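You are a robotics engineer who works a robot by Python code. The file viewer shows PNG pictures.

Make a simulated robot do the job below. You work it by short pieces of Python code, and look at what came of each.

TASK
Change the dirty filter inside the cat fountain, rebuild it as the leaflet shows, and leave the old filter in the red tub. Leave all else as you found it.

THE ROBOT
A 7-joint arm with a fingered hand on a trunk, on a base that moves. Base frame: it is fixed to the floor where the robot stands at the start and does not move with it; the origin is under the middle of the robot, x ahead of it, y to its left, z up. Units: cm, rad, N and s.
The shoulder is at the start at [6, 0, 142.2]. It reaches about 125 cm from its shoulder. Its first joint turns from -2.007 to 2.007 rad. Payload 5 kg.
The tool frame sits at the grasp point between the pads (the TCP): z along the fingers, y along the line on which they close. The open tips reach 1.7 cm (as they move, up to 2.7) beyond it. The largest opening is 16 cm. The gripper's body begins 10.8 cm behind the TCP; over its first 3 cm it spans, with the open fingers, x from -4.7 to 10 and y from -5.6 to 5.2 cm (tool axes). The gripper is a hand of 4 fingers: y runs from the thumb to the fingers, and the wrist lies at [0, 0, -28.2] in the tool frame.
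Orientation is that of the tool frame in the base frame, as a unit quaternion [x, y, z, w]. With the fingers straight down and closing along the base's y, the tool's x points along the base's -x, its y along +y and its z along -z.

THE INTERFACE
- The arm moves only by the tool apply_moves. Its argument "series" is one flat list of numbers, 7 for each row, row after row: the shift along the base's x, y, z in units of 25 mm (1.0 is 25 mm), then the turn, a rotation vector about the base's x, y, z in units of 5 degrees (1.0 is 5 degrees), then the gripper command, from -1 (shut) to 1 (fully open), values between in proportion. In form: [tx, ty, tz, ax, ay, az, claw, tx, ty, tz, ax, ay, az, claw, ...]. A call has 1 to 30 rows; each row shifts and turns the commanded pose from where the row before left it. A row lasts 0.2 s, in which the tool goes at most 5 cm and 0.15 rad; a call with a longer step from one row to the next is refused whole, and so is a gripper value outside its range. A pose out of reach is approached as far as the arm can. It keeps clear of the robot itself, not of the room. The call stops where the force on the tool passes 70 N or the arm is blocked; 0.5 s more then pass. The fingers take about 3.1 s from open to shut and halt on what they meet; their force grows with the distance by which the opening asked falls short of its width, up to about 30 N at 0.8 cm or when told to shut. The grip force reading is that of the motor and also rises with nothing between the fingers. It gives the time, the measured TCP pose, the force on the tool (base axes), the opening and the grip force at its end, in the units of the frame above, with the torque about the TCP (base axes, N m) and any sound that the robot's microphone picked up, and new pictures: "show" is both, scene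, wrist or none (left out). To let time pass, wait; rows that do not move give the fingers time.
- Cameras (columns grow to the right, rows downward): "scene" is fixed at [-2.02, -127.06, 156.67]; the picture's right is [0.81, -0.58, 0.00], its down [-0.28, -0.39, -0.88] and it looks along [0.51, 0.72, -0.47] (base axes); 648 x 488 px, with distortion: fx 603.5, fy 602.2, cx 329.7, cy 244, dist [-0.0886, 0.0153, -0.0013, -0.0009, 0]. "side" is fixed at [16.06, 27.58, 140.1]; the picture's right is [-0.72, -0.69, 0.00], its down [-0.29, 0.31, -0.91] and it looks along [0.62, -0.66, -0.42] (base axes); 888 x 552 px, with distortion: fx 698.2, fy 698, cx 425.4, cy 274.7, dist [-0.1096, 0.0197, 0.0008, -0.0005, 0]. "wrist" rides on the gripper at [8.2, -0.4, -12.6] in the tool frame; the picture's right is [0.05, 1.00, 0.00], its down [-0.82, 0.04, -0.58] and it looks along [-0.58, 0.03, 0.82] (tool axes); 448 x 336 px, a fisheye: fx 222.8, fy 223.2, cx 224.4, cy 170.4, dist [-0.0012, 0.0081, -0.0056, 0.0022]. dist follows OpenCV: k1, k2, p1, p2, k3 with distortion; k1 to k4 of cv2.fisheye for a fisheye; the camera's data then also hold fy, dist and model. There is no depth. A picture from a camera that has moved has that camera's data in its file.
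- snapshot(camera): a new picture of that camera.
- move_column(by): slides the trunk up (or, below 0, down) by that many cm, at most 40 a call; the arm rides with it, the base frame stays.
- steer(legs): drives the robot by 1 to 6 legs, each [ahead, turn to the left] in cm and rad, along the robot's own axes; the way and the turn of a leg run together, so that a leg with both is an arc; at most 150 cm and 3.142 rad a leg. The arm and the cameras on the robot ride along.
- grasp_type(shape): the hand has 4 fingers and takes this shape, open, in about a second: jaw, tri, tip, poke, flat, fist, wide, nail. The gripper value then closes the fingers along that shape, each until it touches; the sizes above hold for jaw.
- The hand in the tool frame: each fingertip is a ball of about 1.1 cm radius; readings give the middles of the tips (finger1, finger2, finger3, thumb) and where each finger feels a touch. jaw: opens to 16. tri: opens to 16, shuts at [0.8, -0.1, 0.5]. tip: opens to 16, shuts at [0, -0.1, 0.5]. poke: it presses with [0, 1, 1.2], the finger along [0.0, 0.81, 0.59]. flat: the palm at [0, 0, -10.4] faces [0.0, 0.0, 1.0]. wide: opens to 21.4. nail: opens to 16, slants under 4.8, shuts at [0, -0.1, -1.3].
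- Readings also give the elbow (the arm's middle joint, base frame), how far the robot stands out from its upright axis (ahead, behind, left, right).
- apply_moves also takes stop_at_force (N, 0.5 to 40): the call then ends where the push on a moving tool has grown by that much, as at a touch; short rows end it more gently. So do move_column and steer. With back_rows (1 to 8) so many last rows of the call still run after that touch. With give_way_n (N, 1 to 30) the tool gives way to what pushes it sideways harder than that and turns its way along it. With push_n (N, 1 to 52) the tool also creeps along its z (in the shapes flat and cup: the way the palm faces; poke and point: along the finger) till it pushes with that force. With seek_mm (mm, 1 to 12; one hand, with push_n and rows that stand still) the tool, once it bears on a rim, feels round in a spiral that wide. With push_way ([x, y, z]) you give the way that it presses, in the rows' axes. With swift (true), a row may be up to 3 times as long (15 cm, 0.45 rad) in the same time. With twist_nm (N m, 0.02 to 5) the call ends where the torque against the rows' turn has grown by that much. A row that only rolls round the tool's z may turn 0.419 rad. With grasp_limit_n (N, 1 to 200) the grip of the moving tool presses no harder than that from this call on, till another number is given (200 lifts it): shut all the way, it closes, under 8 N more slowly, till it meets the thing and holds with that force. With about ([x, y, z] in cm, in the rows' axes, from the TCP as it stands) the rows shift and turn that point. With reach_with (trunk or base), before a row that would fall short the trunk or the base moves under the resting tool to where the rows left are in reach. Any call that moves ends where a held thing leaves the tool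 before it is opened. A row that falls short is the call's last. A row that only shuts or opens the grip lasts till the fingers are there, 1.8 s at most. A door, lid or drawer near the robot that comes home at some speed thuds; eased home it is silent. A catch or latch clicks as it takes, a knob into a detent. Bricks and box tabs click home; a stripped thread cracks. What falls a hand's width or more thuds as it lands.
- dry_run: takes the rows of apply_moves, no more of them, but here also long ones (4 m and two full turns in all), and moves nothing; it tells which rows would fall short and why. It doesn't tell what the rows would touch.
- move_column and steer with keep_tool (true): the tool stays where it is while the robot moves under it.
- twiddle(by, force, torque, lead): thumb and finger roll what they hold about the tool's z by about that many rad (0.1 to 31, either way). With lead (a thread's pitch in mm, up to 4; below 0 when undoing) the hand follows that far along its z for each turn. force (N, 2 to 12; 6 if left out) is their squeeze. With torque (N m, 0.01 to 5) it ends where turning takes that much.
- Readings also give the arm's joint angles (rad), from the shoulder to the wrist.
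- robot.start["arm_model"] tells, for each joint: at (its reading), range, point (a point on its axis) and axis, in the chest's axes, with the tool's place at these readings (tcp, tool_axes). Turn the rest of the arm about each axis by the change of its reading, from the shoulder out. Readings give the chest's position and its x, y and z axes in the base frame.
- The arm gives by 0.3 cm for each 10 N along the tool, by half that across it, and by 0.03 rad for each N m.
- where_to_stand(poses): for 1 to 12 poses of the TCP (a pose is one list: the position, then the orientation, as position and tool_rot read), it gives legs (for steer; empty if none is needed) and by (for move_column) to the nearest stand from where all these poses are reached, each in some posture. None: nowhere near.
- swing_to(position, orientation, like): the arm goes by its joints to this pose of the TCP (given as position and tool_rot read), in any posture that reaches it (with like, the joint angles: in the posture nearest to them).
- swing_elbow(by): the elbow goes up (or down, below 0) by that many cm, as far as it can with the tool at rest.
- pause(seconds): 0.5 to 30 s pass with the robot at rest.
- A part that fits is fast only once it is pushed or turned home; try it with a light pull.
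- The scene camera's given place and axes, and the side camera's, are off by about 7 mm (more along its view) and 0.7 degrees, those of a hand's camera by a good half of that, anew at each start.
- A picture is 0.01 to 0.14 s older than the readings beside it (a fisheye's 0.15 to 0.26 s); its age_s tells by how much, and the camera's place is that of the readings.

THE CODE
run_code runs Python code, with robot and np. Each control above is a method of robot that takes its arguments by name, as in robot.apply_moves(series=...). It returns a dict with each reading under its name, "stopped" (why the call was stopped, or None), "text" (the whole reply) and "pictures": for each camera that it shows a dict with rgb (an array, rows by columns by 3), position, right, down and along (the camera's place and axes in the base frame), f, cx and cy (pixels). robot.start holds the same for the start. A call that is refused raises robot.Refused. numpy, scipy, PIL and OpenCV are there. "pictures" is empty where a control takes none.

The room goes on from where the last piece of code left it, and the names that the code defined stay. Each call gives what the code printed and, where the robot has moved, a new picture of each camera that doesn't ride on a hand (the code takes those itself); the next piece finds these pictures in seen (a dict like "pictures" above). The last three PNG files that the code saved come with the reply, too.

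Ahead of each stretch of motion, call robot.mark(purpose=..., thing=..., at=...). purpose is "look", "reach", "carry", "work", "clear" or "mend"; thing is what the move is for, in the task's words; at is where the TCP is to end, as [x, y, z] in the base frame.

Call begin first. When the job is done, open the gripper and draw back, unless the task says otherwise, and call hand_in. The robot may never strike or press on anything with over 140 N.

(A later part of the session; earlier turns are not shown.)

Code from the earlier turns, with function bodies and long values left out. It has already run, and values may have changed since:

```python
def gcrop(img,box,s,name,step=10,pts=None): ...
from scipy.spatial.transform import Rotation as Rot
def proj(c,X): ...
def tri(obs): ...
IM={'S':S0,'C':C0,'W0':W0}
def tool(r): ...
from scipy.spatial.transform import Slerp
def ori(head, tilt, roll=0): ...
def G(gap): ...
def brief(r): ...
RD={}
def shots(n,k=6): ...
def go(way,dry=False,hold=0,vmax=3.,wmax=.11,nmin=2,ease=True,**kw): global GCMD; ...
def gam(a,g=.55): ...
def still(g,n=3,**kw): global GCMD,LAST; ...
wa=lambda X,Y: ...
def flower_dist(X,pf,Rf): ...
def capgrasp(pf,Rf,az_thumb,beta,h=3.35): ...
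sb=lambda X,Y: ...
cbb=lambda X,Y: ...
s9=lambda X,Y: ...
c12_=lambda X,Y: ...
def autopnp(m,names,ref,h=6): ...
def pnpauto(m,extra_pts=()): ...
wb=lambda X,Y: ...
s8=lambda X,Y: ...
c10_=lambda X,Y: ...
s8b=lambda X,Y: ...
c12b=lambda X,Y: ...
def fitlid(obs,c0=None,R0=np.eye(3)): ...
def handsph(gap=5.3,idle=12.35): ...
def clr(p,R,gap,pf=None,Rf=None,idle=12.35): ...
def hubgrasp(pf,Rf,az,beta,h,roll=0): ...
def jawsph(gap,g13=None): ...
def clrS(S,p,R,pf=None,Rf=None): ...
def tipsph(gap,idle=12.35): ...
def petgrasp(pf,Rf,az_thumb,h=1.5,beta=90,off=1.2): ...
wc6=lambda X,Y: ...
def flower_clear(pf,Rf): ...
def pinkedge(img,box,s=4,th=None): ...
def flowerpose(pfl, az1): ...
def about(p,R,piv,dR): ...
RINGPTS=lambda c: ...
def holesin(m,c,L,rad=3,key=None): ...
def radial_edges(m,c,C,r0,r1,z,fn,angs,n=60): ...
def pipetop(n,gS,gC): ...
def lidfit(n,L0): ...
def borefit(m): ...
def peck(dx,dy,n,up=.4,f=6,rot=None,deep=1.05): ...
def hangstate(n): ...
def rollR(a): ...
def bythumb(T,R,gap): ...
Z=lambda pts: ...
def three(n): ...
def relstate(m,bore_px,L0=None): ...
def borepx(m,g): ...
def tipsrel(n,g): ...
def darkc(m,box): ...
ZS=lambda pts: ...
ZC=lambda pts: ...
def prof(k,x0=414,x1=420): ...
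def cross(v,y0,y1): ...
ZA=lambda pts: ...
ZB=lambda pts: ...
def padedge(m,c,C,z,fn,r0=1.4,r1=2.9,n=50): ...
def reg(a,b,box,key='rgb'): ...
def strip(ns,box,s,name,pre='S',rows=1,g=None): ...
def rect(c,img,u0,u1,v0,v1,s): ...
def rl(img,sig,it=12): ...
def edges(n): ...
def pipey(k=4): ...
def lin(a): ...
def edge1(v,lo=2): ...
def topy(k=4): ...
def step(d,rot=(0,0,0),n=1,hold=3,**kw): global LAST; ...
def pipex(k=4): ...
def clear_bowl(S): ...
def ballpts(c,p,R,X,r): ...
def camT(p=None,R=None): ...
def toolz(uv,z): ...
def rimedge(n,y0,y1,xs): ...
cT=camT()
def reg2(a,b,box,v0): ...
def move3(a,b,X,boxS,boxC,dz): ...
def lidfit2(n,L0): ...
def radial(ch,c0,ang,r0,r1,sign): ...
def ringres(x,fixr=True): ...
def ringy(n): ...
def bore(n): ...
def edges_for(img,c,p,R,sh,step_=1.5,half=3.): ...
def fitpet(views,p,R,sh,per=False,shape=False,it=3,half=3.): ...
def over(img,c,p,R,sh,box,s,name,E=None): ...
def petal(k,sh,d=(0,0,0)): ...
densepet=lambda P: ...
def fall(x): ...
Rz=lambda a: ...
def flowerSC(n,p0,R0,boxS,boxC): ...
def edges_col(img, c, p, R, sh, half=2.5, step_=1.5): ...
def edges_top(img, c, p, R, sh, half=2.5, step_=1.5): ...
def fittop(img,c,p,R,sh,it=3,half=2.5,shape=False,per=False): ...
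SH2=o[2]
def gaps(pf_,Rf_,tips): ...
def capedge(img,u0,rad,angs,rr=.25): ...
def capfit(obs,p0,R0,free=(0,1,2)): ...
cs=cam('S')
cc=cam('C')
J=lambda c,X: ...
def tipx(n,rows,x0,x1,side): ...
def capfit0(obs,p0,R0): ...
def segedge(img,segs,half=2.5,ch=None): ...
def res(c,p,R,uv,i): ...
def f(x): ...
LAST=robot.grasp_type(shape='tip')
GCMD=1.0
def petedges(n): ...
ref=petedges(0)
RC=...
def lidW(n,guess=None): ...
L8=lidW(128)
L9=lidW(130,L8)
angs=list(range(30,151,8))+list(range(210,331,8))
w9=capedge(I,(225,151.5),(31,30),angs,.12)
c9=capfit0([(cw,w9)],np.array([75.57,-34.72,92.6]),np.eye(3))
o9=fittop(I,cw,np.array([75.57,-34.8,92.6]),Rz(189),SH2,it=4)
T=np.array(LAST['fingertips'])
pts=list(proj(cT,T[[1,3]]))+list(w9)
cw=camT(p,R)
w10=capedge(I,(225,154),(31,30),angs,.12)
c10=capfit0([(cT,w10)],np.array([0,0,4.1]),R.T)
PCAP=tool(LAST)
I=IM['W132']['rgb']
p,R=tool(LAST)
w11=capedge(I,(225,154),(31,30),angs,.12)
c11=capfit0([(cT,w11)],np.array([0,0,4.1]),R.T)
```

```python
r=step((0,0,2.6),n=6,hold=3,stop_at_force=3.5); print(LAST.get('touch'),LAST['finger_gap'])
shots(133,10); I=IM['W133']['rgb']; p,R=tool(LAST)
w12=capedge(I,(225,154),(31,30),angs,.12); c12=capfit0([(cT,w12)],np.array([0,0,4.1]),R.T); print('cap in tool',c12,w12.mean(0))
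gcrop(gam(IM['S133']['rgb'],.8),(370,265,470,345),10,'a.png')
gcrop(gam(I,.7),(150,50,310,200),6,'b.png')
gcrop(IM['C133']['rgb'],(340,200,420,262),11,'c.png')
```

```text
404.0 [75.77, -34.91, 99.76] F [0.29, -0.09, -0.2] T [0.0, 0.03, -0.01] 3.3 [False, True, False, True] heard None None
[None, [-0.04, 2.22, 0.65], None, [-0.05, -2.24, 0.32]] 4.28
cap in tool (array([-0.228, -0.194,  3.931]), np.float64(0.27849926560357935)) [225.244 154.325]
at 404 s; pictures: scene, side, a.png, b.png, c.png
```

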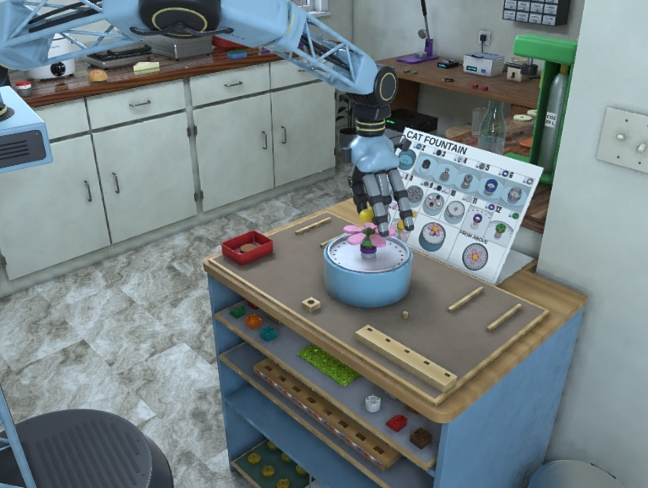

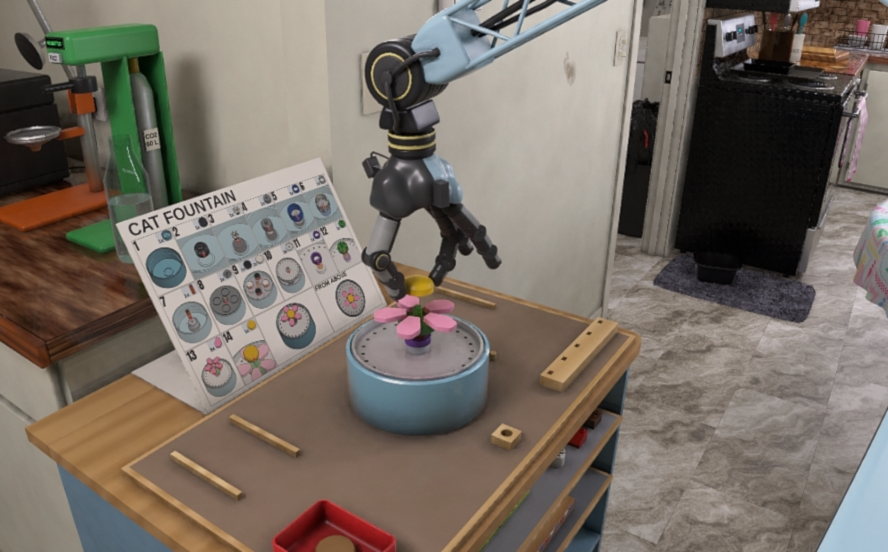

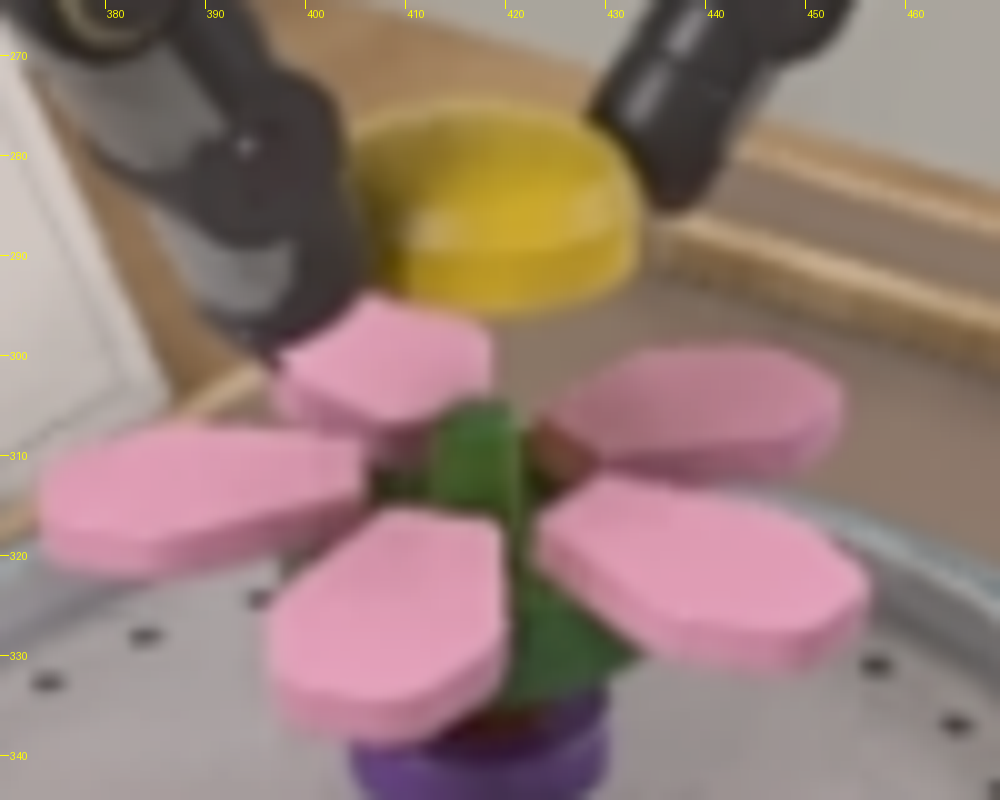

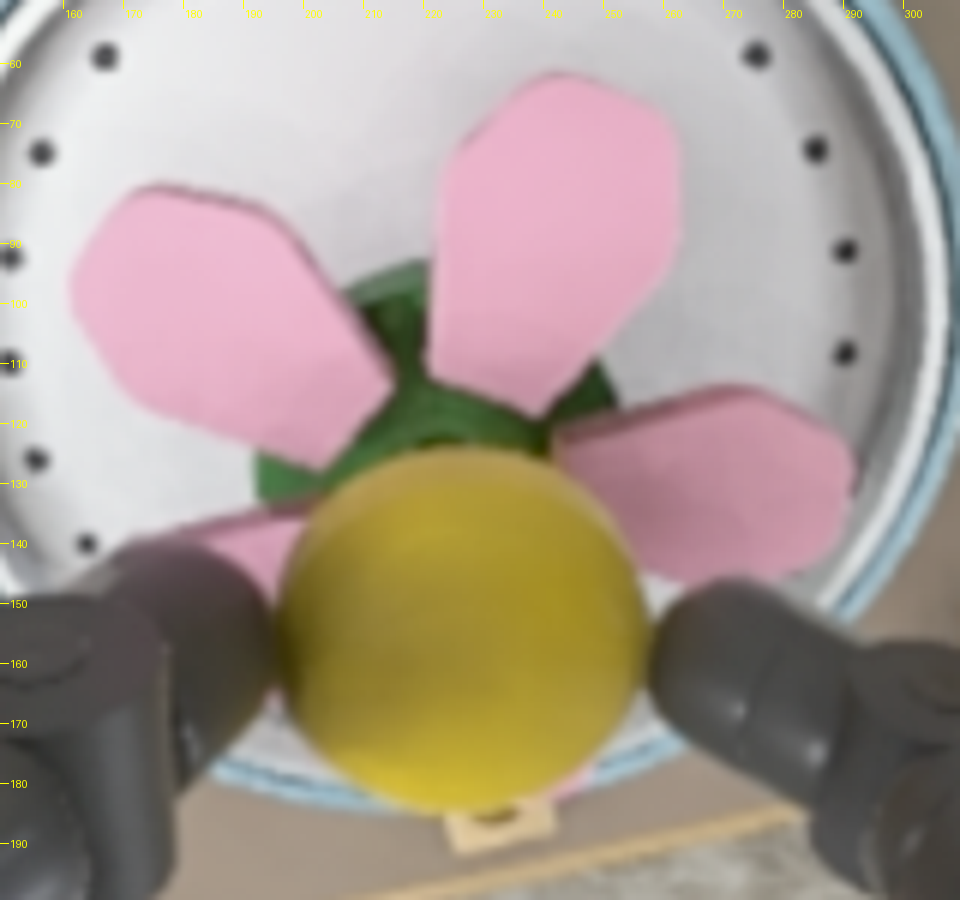

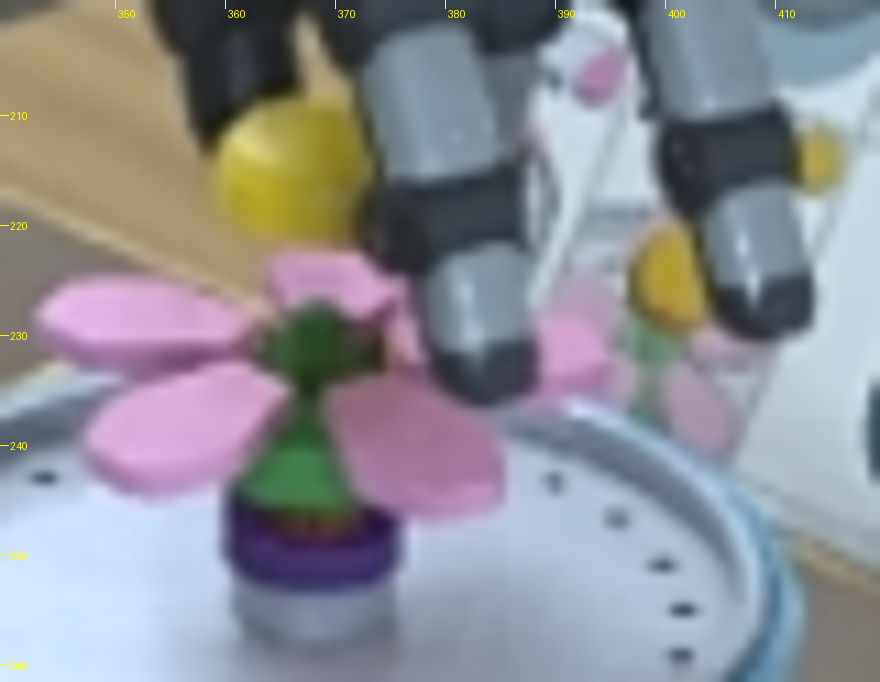

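```python
still(G(3.6),4,grasp_limit_n=8); print(LAST.get('heard'))
shots(134,8); I=IM['W134']['rgb']; p,R=tool(LAST)
w13=capedge(I,(225,154),(31,30),angs,.12); c13=capfit0([(cT,w13)],np.array([0,0,4.1]),R.T); print('cap in tool',c13,w13.mean(0))
print(tri([(cs,(416.8,306.3)),(cc,(368.3,228.3))]) if True else '')
gcrop(I,(150,50,448,260),3.4,'b.png',pts=list(proj(cT,np.array(LAST['fingertips']))),step=20)
T=p+np.array(LAST['fingertips'])@R.T
gcrop(IM['S134']['rgb'],(400,225,520,335),8,'a.png',pts=list(proj(cs,T)))
```

```text
stopped : None | t : 405.3 | position : [75.78, -34.91, 99.75] | tool_rot : [0.996, -0.083, -0.001, 0.022] | wrist_force : [-1.0, 0.2, -0.4] | mean force : [-0.12, -0.09, -0.25] | torque : [0.02, -0.03, -0.01] | finger_gap : 3.96 | grasp_force : 7.8 | fingertips : [[2.98, 9.43, 0.4], [0.07, 3.06, 0.53], [-2.98, 9.52, 0.45], [-0.02, -3.32, 0.46]] | touch : [None, [-0.04, 2.16, 0.78], None, [0.09, -2.26, 0.3]] | joint angles : [1.005, 1.262, 0.981, 1.44, 1.96, -1.08, -1.157] | joints allow a turn about the tool's z of : [4.538, -1.92] | chest position : [-0.02, -0.02, 135.83] | 
None
cap in tool (array([-0.229, -0.203,  3.968]), np.float64(0.2772506490403188)) [225.188 154.16 ]
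(array([ 75.738, -34.719,  95.622]), [array([0.168, 0.334]), array([ 0.114, -0.201])])
at 405 s; pictures: scene, side, b.png, a.png
```

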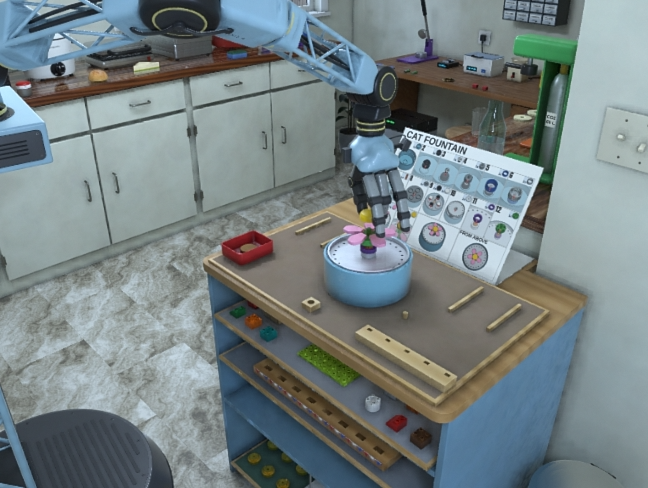

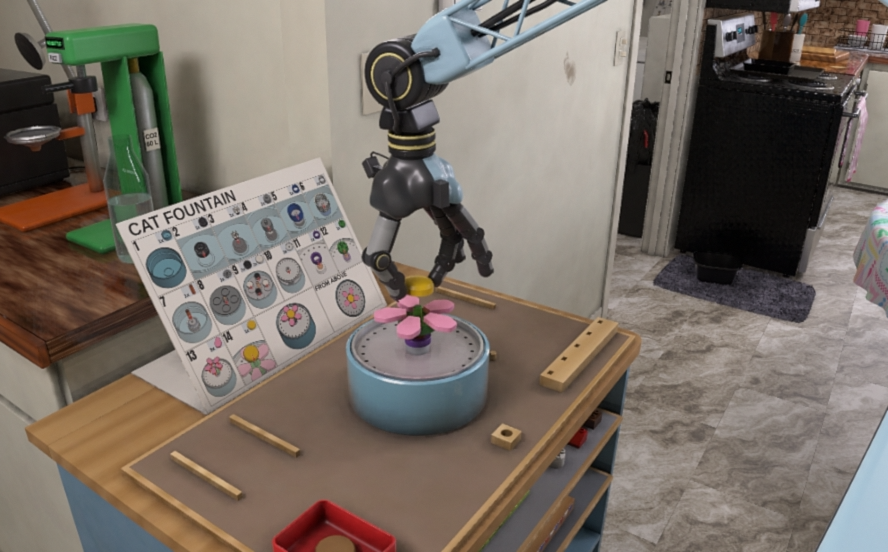

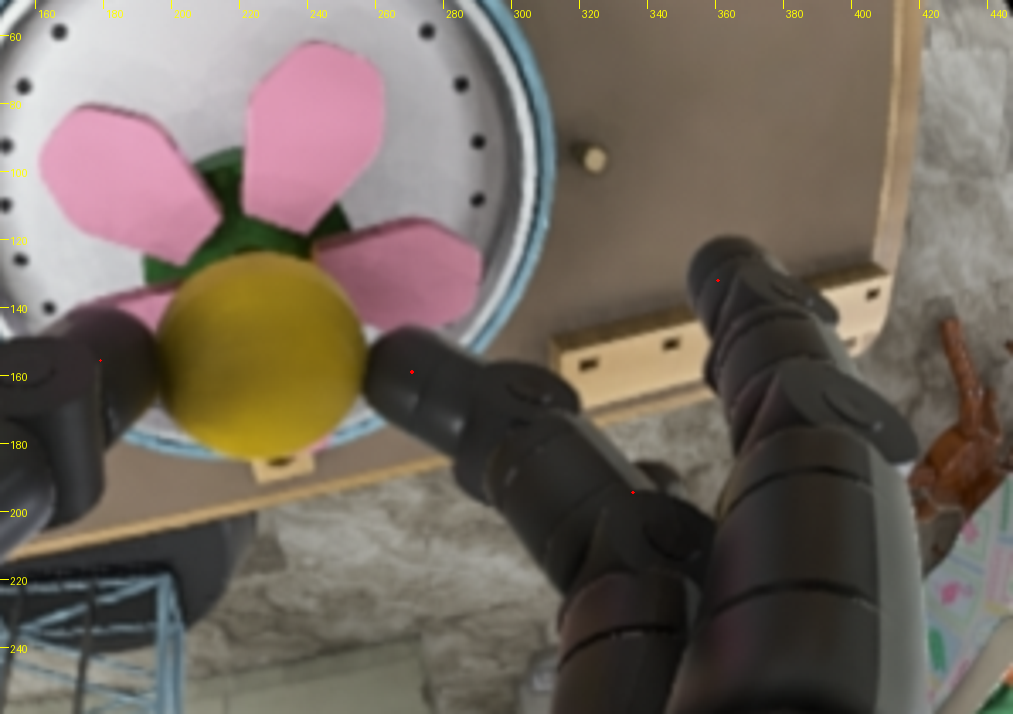

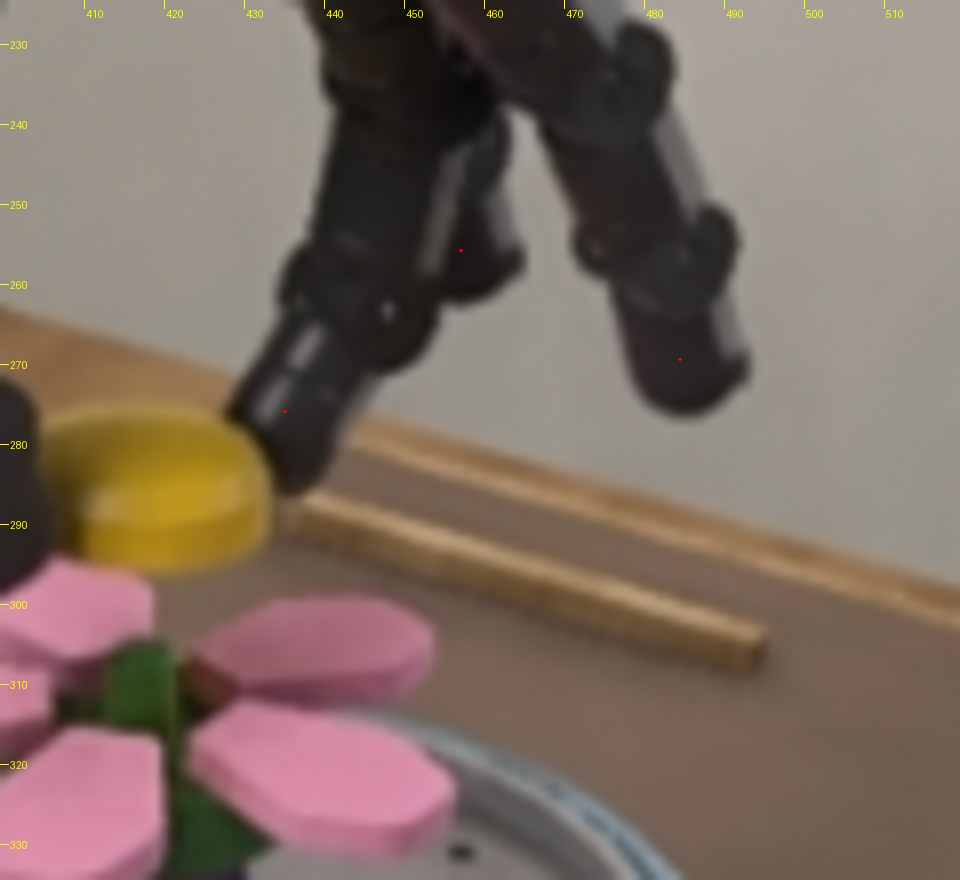

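```python
PUP=tool(LAST)
RP=ori(-9.3,90)@Rot.from_rotvec([np.radians(19),0,0]).as_matrix(); print(RP[:,1])
f1=np.array([2.97,9.45,.42]); post=np.array([75.68,-34.84,95.65])
pp=post+[0,0,1.03+.55]-RP@f1; print(pp)
robot.mark(purpose='reach',thing='green hub',at=(pp-[0,0,.55]).round(2).tolist())
p,R=tool(LAST)
way=[((p+pp)/2+[0,0,.7],Slerp([0,1],Rot.from_matrix([R,RP]))(.5).as_matrix(),GCMD),(pp,RP,GCMD)]
ps=go(way,dry=True,vmax=1.6,wmax=.06)
print([round(float((a+b@f1)[2]),1) for a,b,g in ps])
go(way,vmax=1.6,wmax=.06,hold=3)
shots(135,8); I=IM['W135']['rgb']; p,R=tool(LAST)
w14=capedge(I,(225,154),(31,30),angs,.12); print('cap',w14.mean(0))
T=p+np.array(LAST['fingertips'])@R.T; print(T.round(2))
gcrop(gam(I,.7),(300,60,420,190),7,'b.png',pts=list(proj(cT,np.array(LAST['fingertips']))))
gcrop(gam(IM['S135']['rgb'],.7),(390,275,450,330),15,'a.png',pts=list(proj(cs,T)))
gcrop(gam(IM['C135']['rgb'],.8),(345,205,395,250),18,'c.png',pts=list(proj(cc,T)))
```

```text
[-0.153 -0.933 -0.326]
[ 74.171 -25.677 100.704]
8 every row is in reach
[99.8, 99.7, 99.6, 99.2, 98.6, 98.1, 97.6, 97.2]
stopped : None | t : 407.7 | position : [74.15, -25.64, 100.83] | tool_rot : [0.984, -0.077, 0.014, -0.163] | wrist_force : [-0.1, -0.3, 0.1] | mean force : [0.2, 0.12, -0.12] | torque : [0.01, 0.0, 0.01] | finger_gap : 3.96 | grasp_force : 7.7 | fingertips : [[2.95, 9.45, 0.54], [0.07, 3.06, 0.53], [-3.02, 9.44, 0.43], [-0.02, -3.32, 0.46]] | touch : [None, [-0.06, 2.12, 0.67], None, [-0.05, -2.06, 0.26]] | joint angles : [1.134, 1.361, 1.15, 1.522, 2.159, -1.047, -1.274] | joints allow a turn about the tool's z of : [4.712, -1.745] | chest position : [-0.04, -0.02, 135.83] | 
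  err to goal [-0.021  0.037  0.126] [-0.198 -0.11   0.328]
cap [225.112 154.356]
[[ 75.7  -34.76  97.28]
 [ 73.8  -28.34  99.34]
 [ 69.8  -33.86  97.37]
 [ 74.64 -22.39 101.47]]
at 408 s; pictures: scene, side, b.png, a.png, c.png
```

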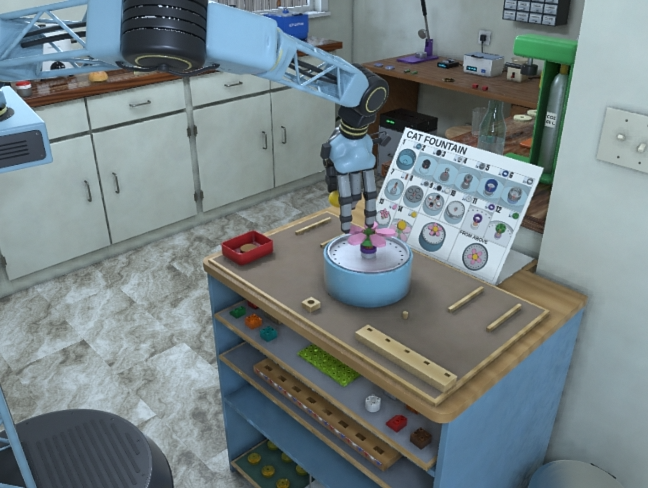

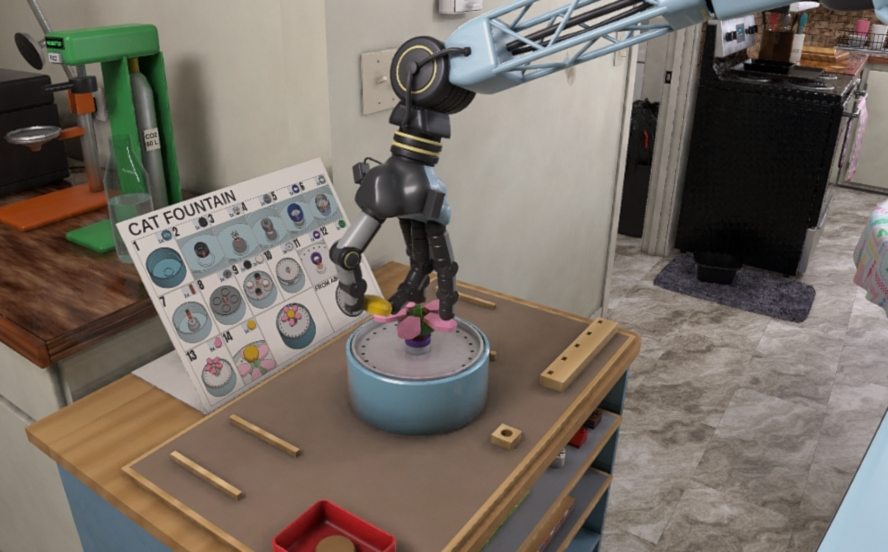

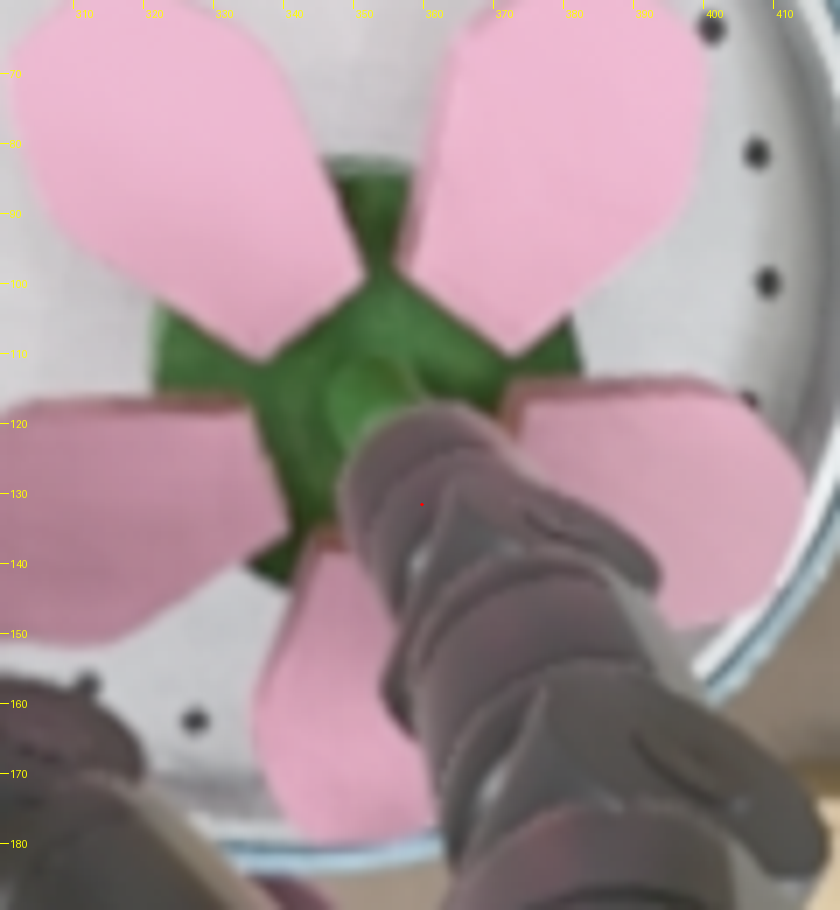

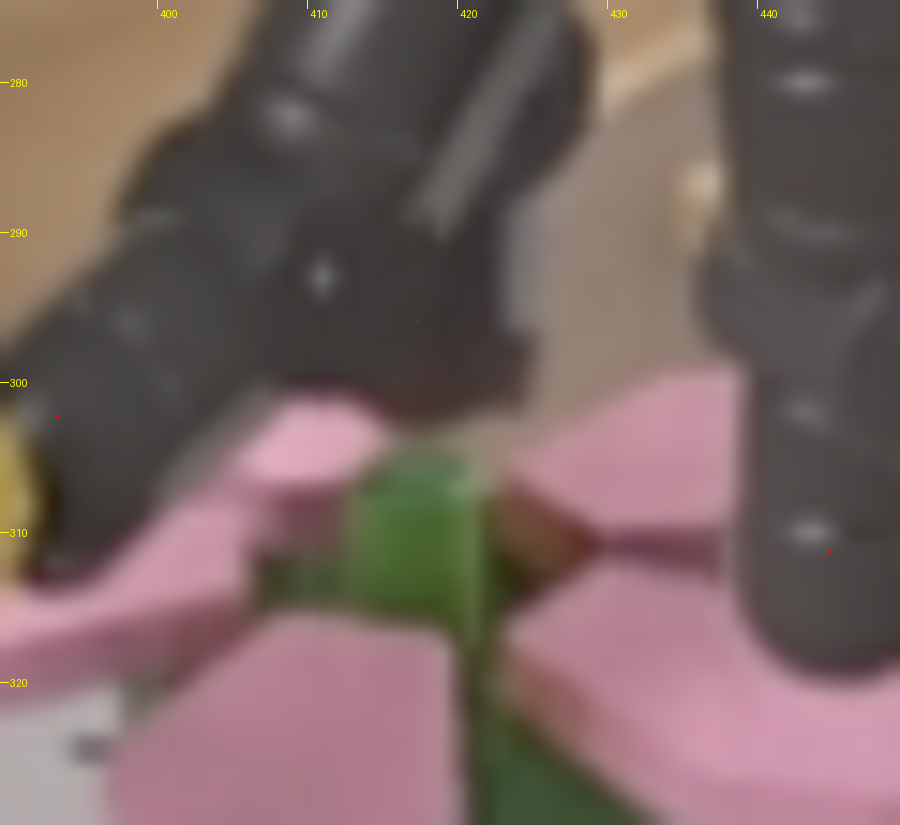

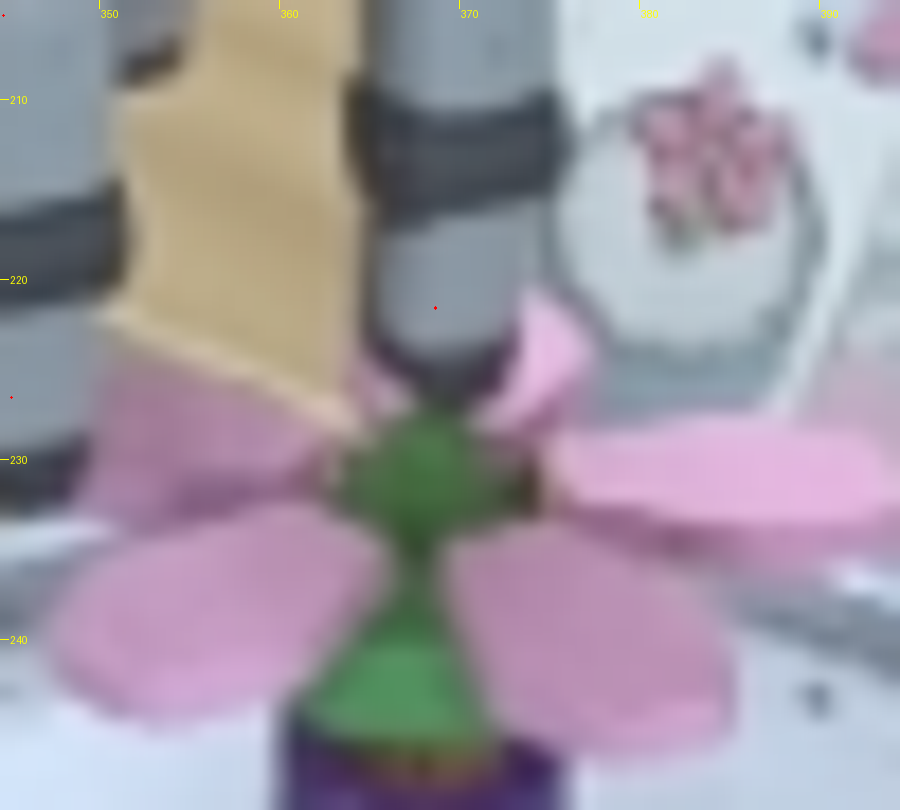

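```python
robot.mark(purpose='work',thing='green hub',at=[74.1,-25.68,99.95])
rows=[]
for d in [(-.025,-.02,-.2)]*2+[(0,0,-.08)]*10:
    rows+=list(np.array(d)/2.5)+[0,0,0,GCMD]
rows+=[0,0,0,0,0,0,GCMD]*3
r=robot.apply_moves(series=rows,stop_at_force=6); LAST=r; brief(r); print('heard',r.get('heard'))
r2=robot.pause(seconds=.5); print(r2.get('mean force'),r2.get('heard'),r2['wrist_force'])
shots(136,8)
def hubedge(n):
    g=IM['S%s'%n]['rgb'][...,1].astype(float); return [round(float(331+edge1(g[331:338,x])),2) for x in (426,427,428)]
print(hubedge(0),hubedge(127),hubedge(135),hubedge(136))
strip([135,136],(390,280,450,350),11,'a.png',g=.7)
```

```text
stopped : stopped in row 12: the force on the tool changed by as much as was asked; the commanded pose now lies on the row's line, as far along as the tool got | t : 410.6 | position : [74.08, -25.72, 99.95] | tool_rot : [0.985, -0.078, 0.017, -0.156] | wrist_force : [0.1, 0.6, 2.3] | torque : [-0.3, -0.03, -0.01] | finger_gap : 3.96 | grasp_force : 7.7 | fingertips : [[2.95, 9.45, 0.54], [0.07, 3.06, 0.53], [-3.02, 9.44, 0.43], [-0.02, -3.32, 0.46]] | touch : [[3.05, 9.69, 1.31], [-0.05, 2.25, 0.65], None, [0.02, -2.22, 0.3]] | joint angles : [1.129, 1.367, 1.138, 1.525, 2.143, -1.033, -1.265] | joints allow a turn about the tool's z of : [4.712, -1.745] | chest position : [-0.04, -0.01, 135.83] | heard : snap | stopped in row 12 : the force on the tool changed by as much as was asked; the commanded pose now lies on the row's line, as far along as the tool got | 
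heard snap
[-0.01, 0.62, 3.4] None [0.2, 0.2, 2.0]
[334.76, 334.59, 334.39] [334.15, 334.08, 333.85] [334.31, 334.09, 333.69] [334.99, 334.76, 334.4]
at 411 s; pictures: scene, side, a.png
```

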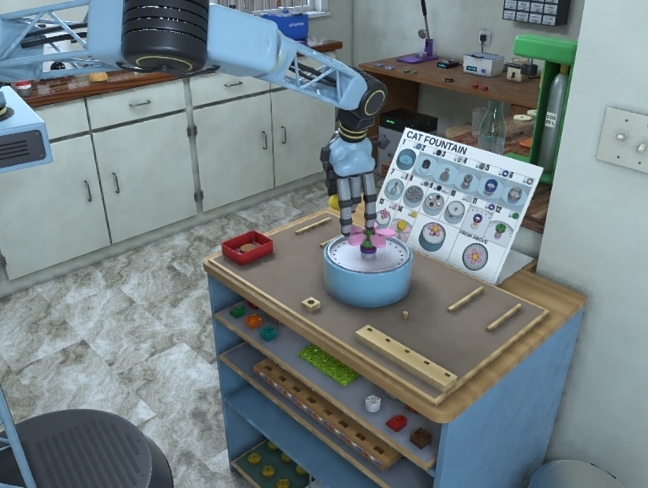

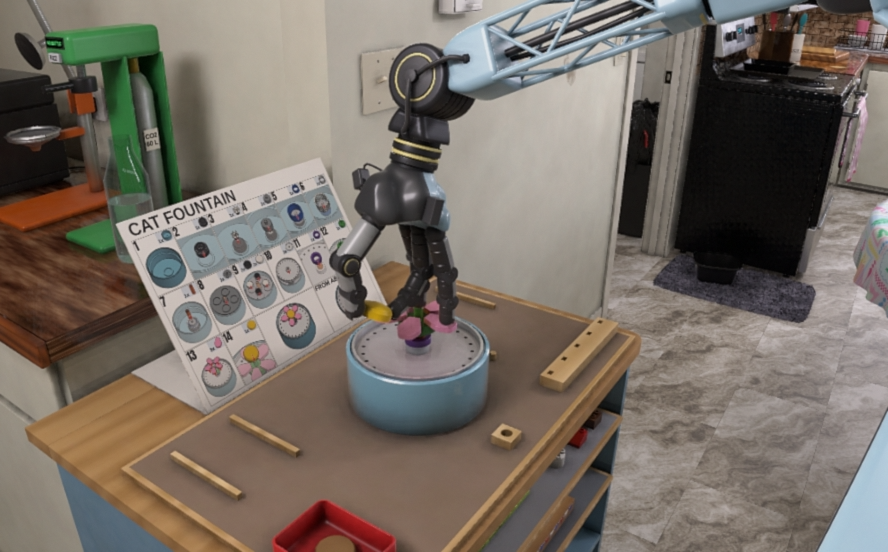

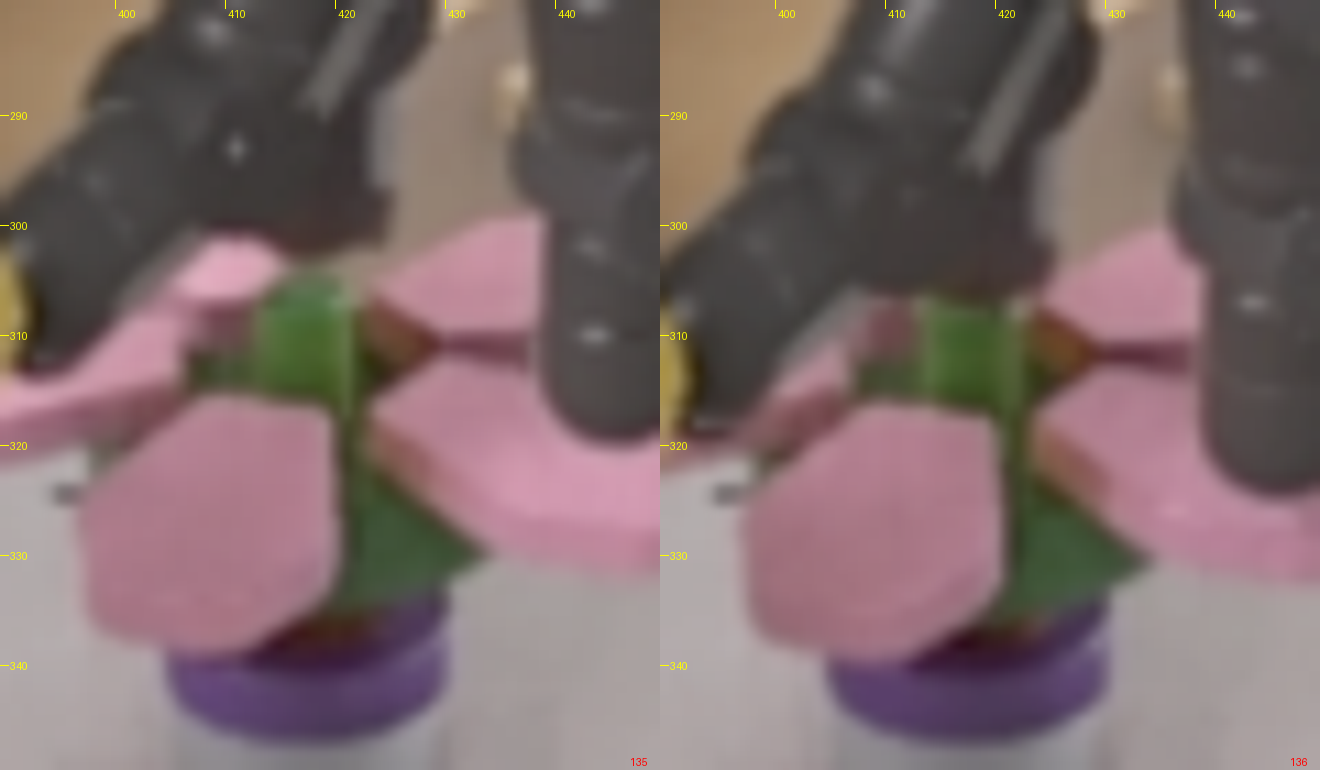

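```python
pcap=np.array([75.70,-34.85,97.7])
robot.mark(purpose='carry',thing='yellow cap',at=[75.7,-34.85,96.45])
p,R=tool(LAST)
Rmid=Slerp([0,1],Rot.from_matrix([RP,RC]))
way=[(p+[0,-.1,1.0],RP,GCMD),(np.array([75.0,-30.3,100.7]),Rmid(.55).as_matrix(),GCMD),(pcap+[-.05,.4,1.6],RC,GCMD),(pcap,RC,GCMD)]
ps=go(way,dry=True,vmax=1.5,wmax=.06)
print([(round(float((a+b@f1)[2]),1),round(float((a+b@[0,3.1,1.9])[2]),1)) for a,b,g in ps])
go(way,vmax=1.5,wmax=.06,hold=3); print(LAST.get('heard'))
shots(137,10); I=IM['W137']['rgb']; p,R=tool(LAST)
w15=capedge(I,(225,154),(31,30),angs,.12); print('cap',w15.mean(0),'at lift',w10.mean(0),w11.mean(0))
print(hubedge(0),hubedge(137),ringy(137))
L131=lidW(131,L9); L132=lidW(132,L9); L137=lidW(137,L9)
for n,L_ in ((131,L131),(132,L132),(137,L137)): print(n,(tool(RD[n])[0]-L_[0]).round(2))
strip([132,137],(385,275,455,340),10,'a.png')
strip([132,137],(345,205,395,250),14,'c.png',pre='C')
strip([132,137],(150,90,310,220),4.5,'b.png',pre='W')
```

```text
11 every row is in reach
[(97.4, 98.0), (97.7, 98.2), (98.1, 98.3), (98.5, 98.4), (98.9, 98.4), (99.3, 98.4), (99.5, 98.3), (99.5, 98.0), (99.4, 97.6), (98.6, 96.8), (97.8, 96.0)]
stopped : None | t : 414.0 | position : [75.75, -34.87, 97.53] | tool_rot : [0.996, -0.08, -0.007, 0.022] | wrist_force : [-0.4, 0.1, 0.0] | mean force : [0.11, -0.01, 0.15] | torque : [0.01, -0.01, 0.01] | finger_gap : 3.96 | grasp_force : 8.0 | fingertips : [[3.02, 9.62, 0.48], [0.07, 3.06, 0.53], [-3.02, 9.44, 0.43], [-0.02, -3.32, 0.46]] | touch : [None, [-0.01, 2.25, 0.8], None, [-0.03, -2.25, 0.31]] | joint angles : [0.997, 1.293, 0.969, 1.422, 1.944, -1.073, -1.161] | joints allow a turn about the tool's z of : [4.538, -1.745] | chest position : [-0.02, -0.04, 135.83] | 
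  err to goal [ 0.05 -0.02 -0.17] [0.512 0.522 0.1  ]
None
cap [225.171 154.225] at lift [225.242 154.469] [225.226 154.433]
[334.76, 334.59, 334.39] [334.78, 334.77, 334.46] 347.18
lid [ 75.63 -34.81  88.97] [0.02 0.04 0.5 ] 16 0.19
lid [ 75.73 -34.79  89.08] [ 0.32 -0.14  0.46] 15 0.27
lid [ 75.72 -34.92  89.01] [0.05 0.27 0.6 ] 14 0.16
131 [ 0.03 -0.04  7.51]
132 [ 0.01 -0.04  8.11]
137 [0.03 0.05 8.52]
at 414 s; pictures: scene, side, a.png, c.png, b.png
```

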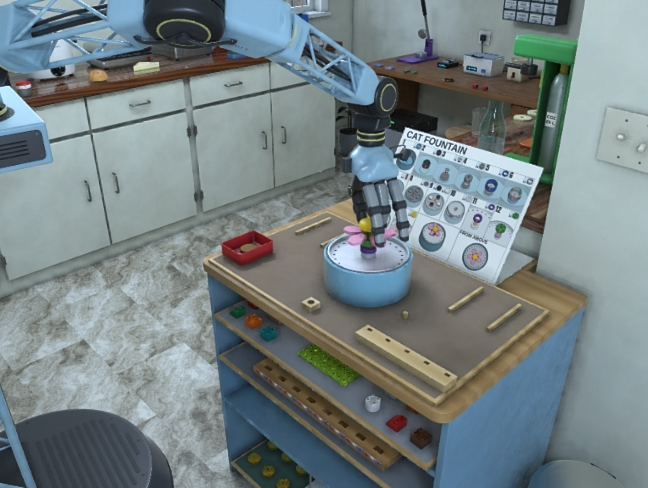

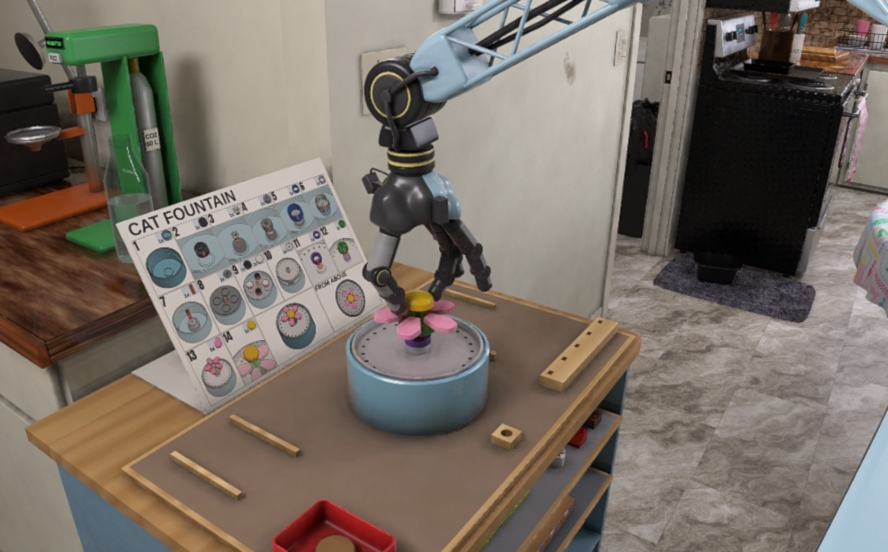

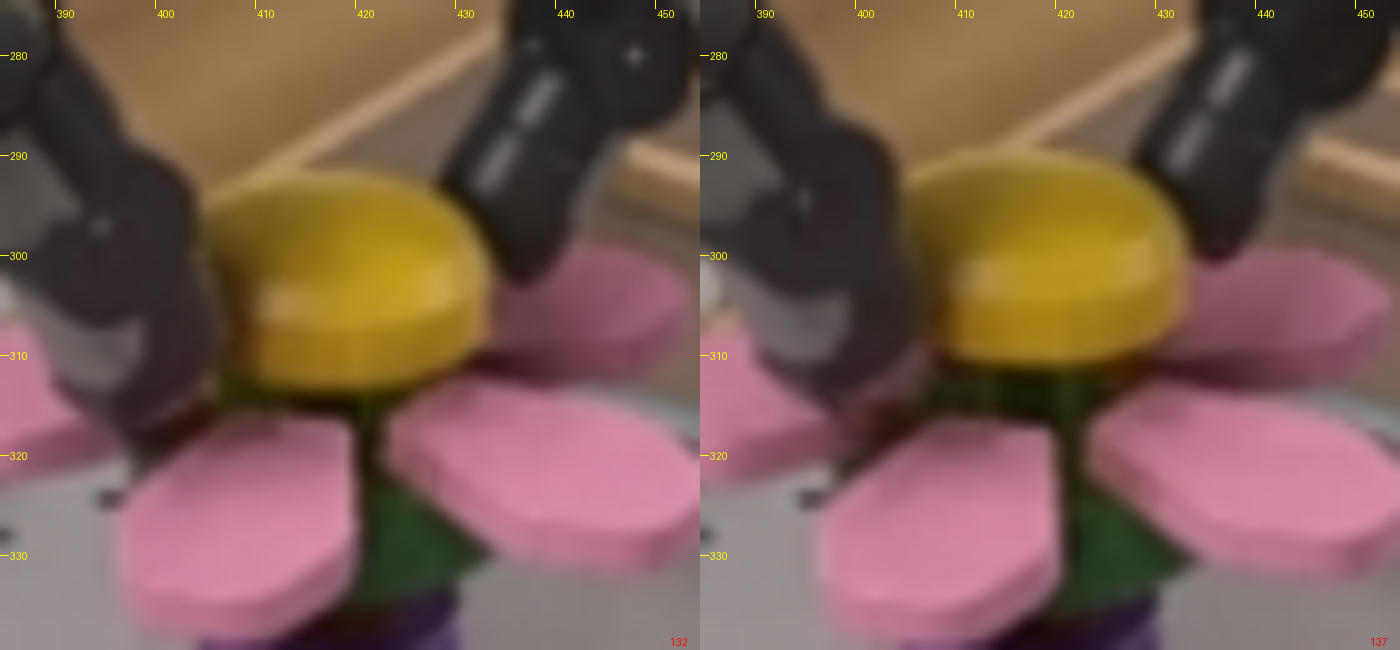

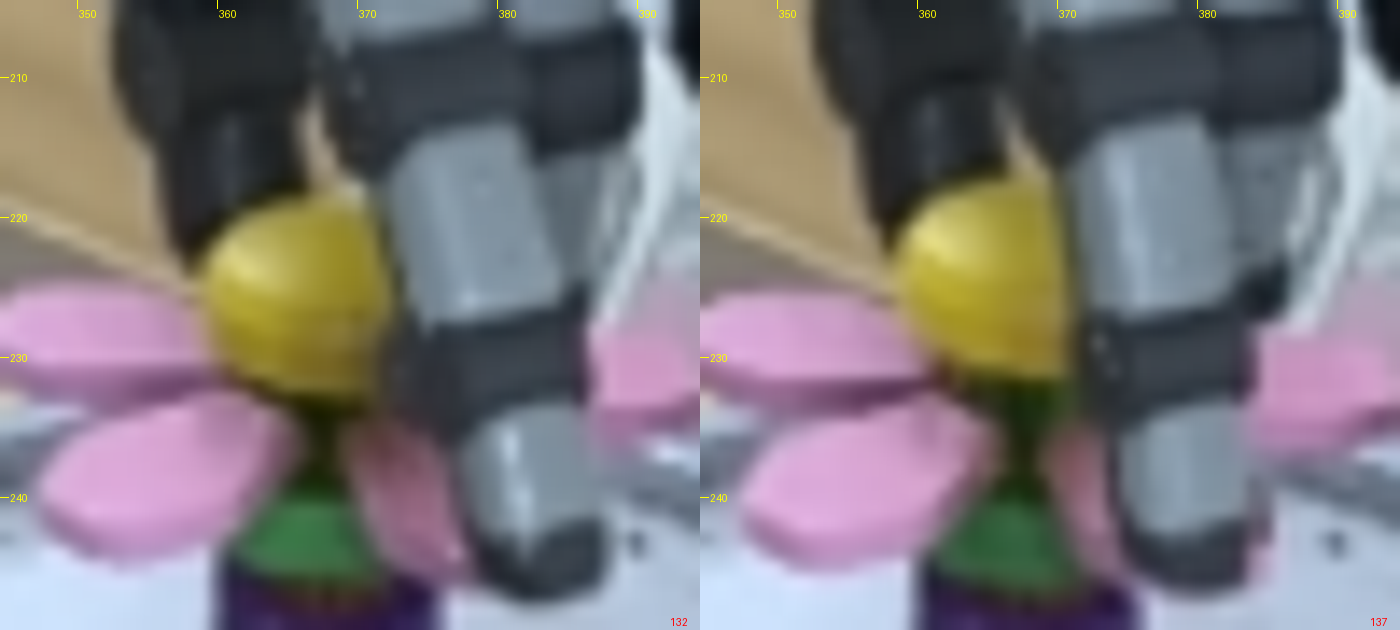

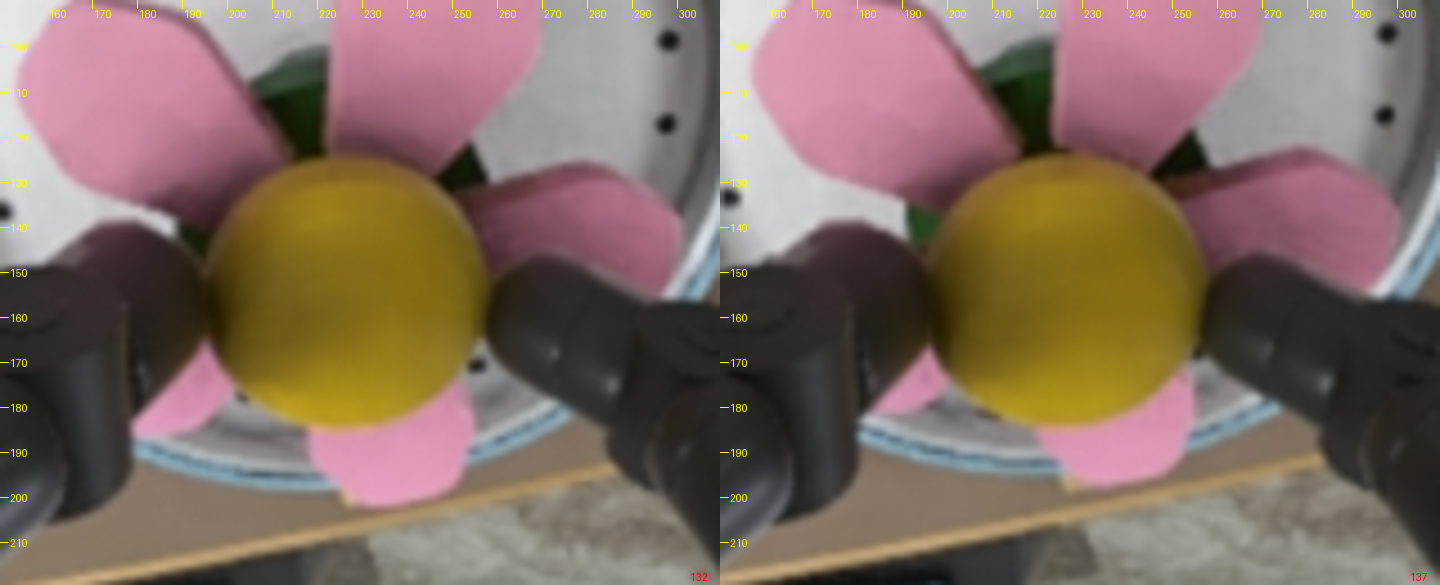

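```python
rows=[]
for d in [(0,-.03,-.15)]+[(0,0,-.15)]*5+[(0,0,-.08)]*7:
    rows+=list(np.array(d)/2.5)+[0,0,0,GCMD]
rows+=[0,0,0,0,0,0,GCMD]*3
r=robot.apply_moves(series=rows,stop_at_force=3.0); LAST=r; brief(r); print('heard',r.get('heard'))
shots(138,10)
print({k:round(v-ref[k],1) for k,v in petedges(138).items()},hubedge(138))
strip([0,138],(365,280,470,355),7,'a.png')
strip([137,138],(150,90,310,220),4.5,'b.png',pre='W')
```

```text
stopped : stopped in row 10: the force on the tool changed by as much as was asked; the commanded pose now lies on the row's line, as far along as the tool got | t : 416.5 | position : [75.64, -34.84, 96.52] | tool_rot : [0.996, -0.082, -0.006, 0.023] | wrist_force : [0.5, 0.2, 0.7] | torque : [-0.05, 0.0, 0.0] | finger_gap : 3.96 | grasp_force : 7.9 | fingertips : [[3.02, 9.62, 0.48], [0.07, 3.06, 0.53], [-3.02, 9.44, 0.43], [-0.02, -3.32, 0.46]] | touch : [None, [0.05, 2.22, 0.89], None, [-0.08, -2.16, 0.34]] | joint angles : [0.993, 1.304, 0.96, 1.417, 1.937, -1.065, -1.159] | joints allow a turn about the tool's z of : [4.538, -1.745] | chest position : [-0.03, -0.02, 135.83] | stopped in row 10 : the force on the tool changed by as much as was asked; the commanded pose now lies on the row's line, as far along as the tool got | 
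heard None
{'p3top': 0.5, 'p3root': 1.6, 'p3bot': 0.4, 'p4bot': 0.5, 'p4left': 0.3, 'p0bot': 0.5, 'p0right': 0.1, 'p1top': 0.5, 'p1right': -0.2, 'p2top': 0.2, 'p2left': -1.8, 'captop': -0.9, 'capbot': -1.2} [334.94, 334.65, 334.42]
at 417 s; pictures: scene, side, a.png, b.png
```

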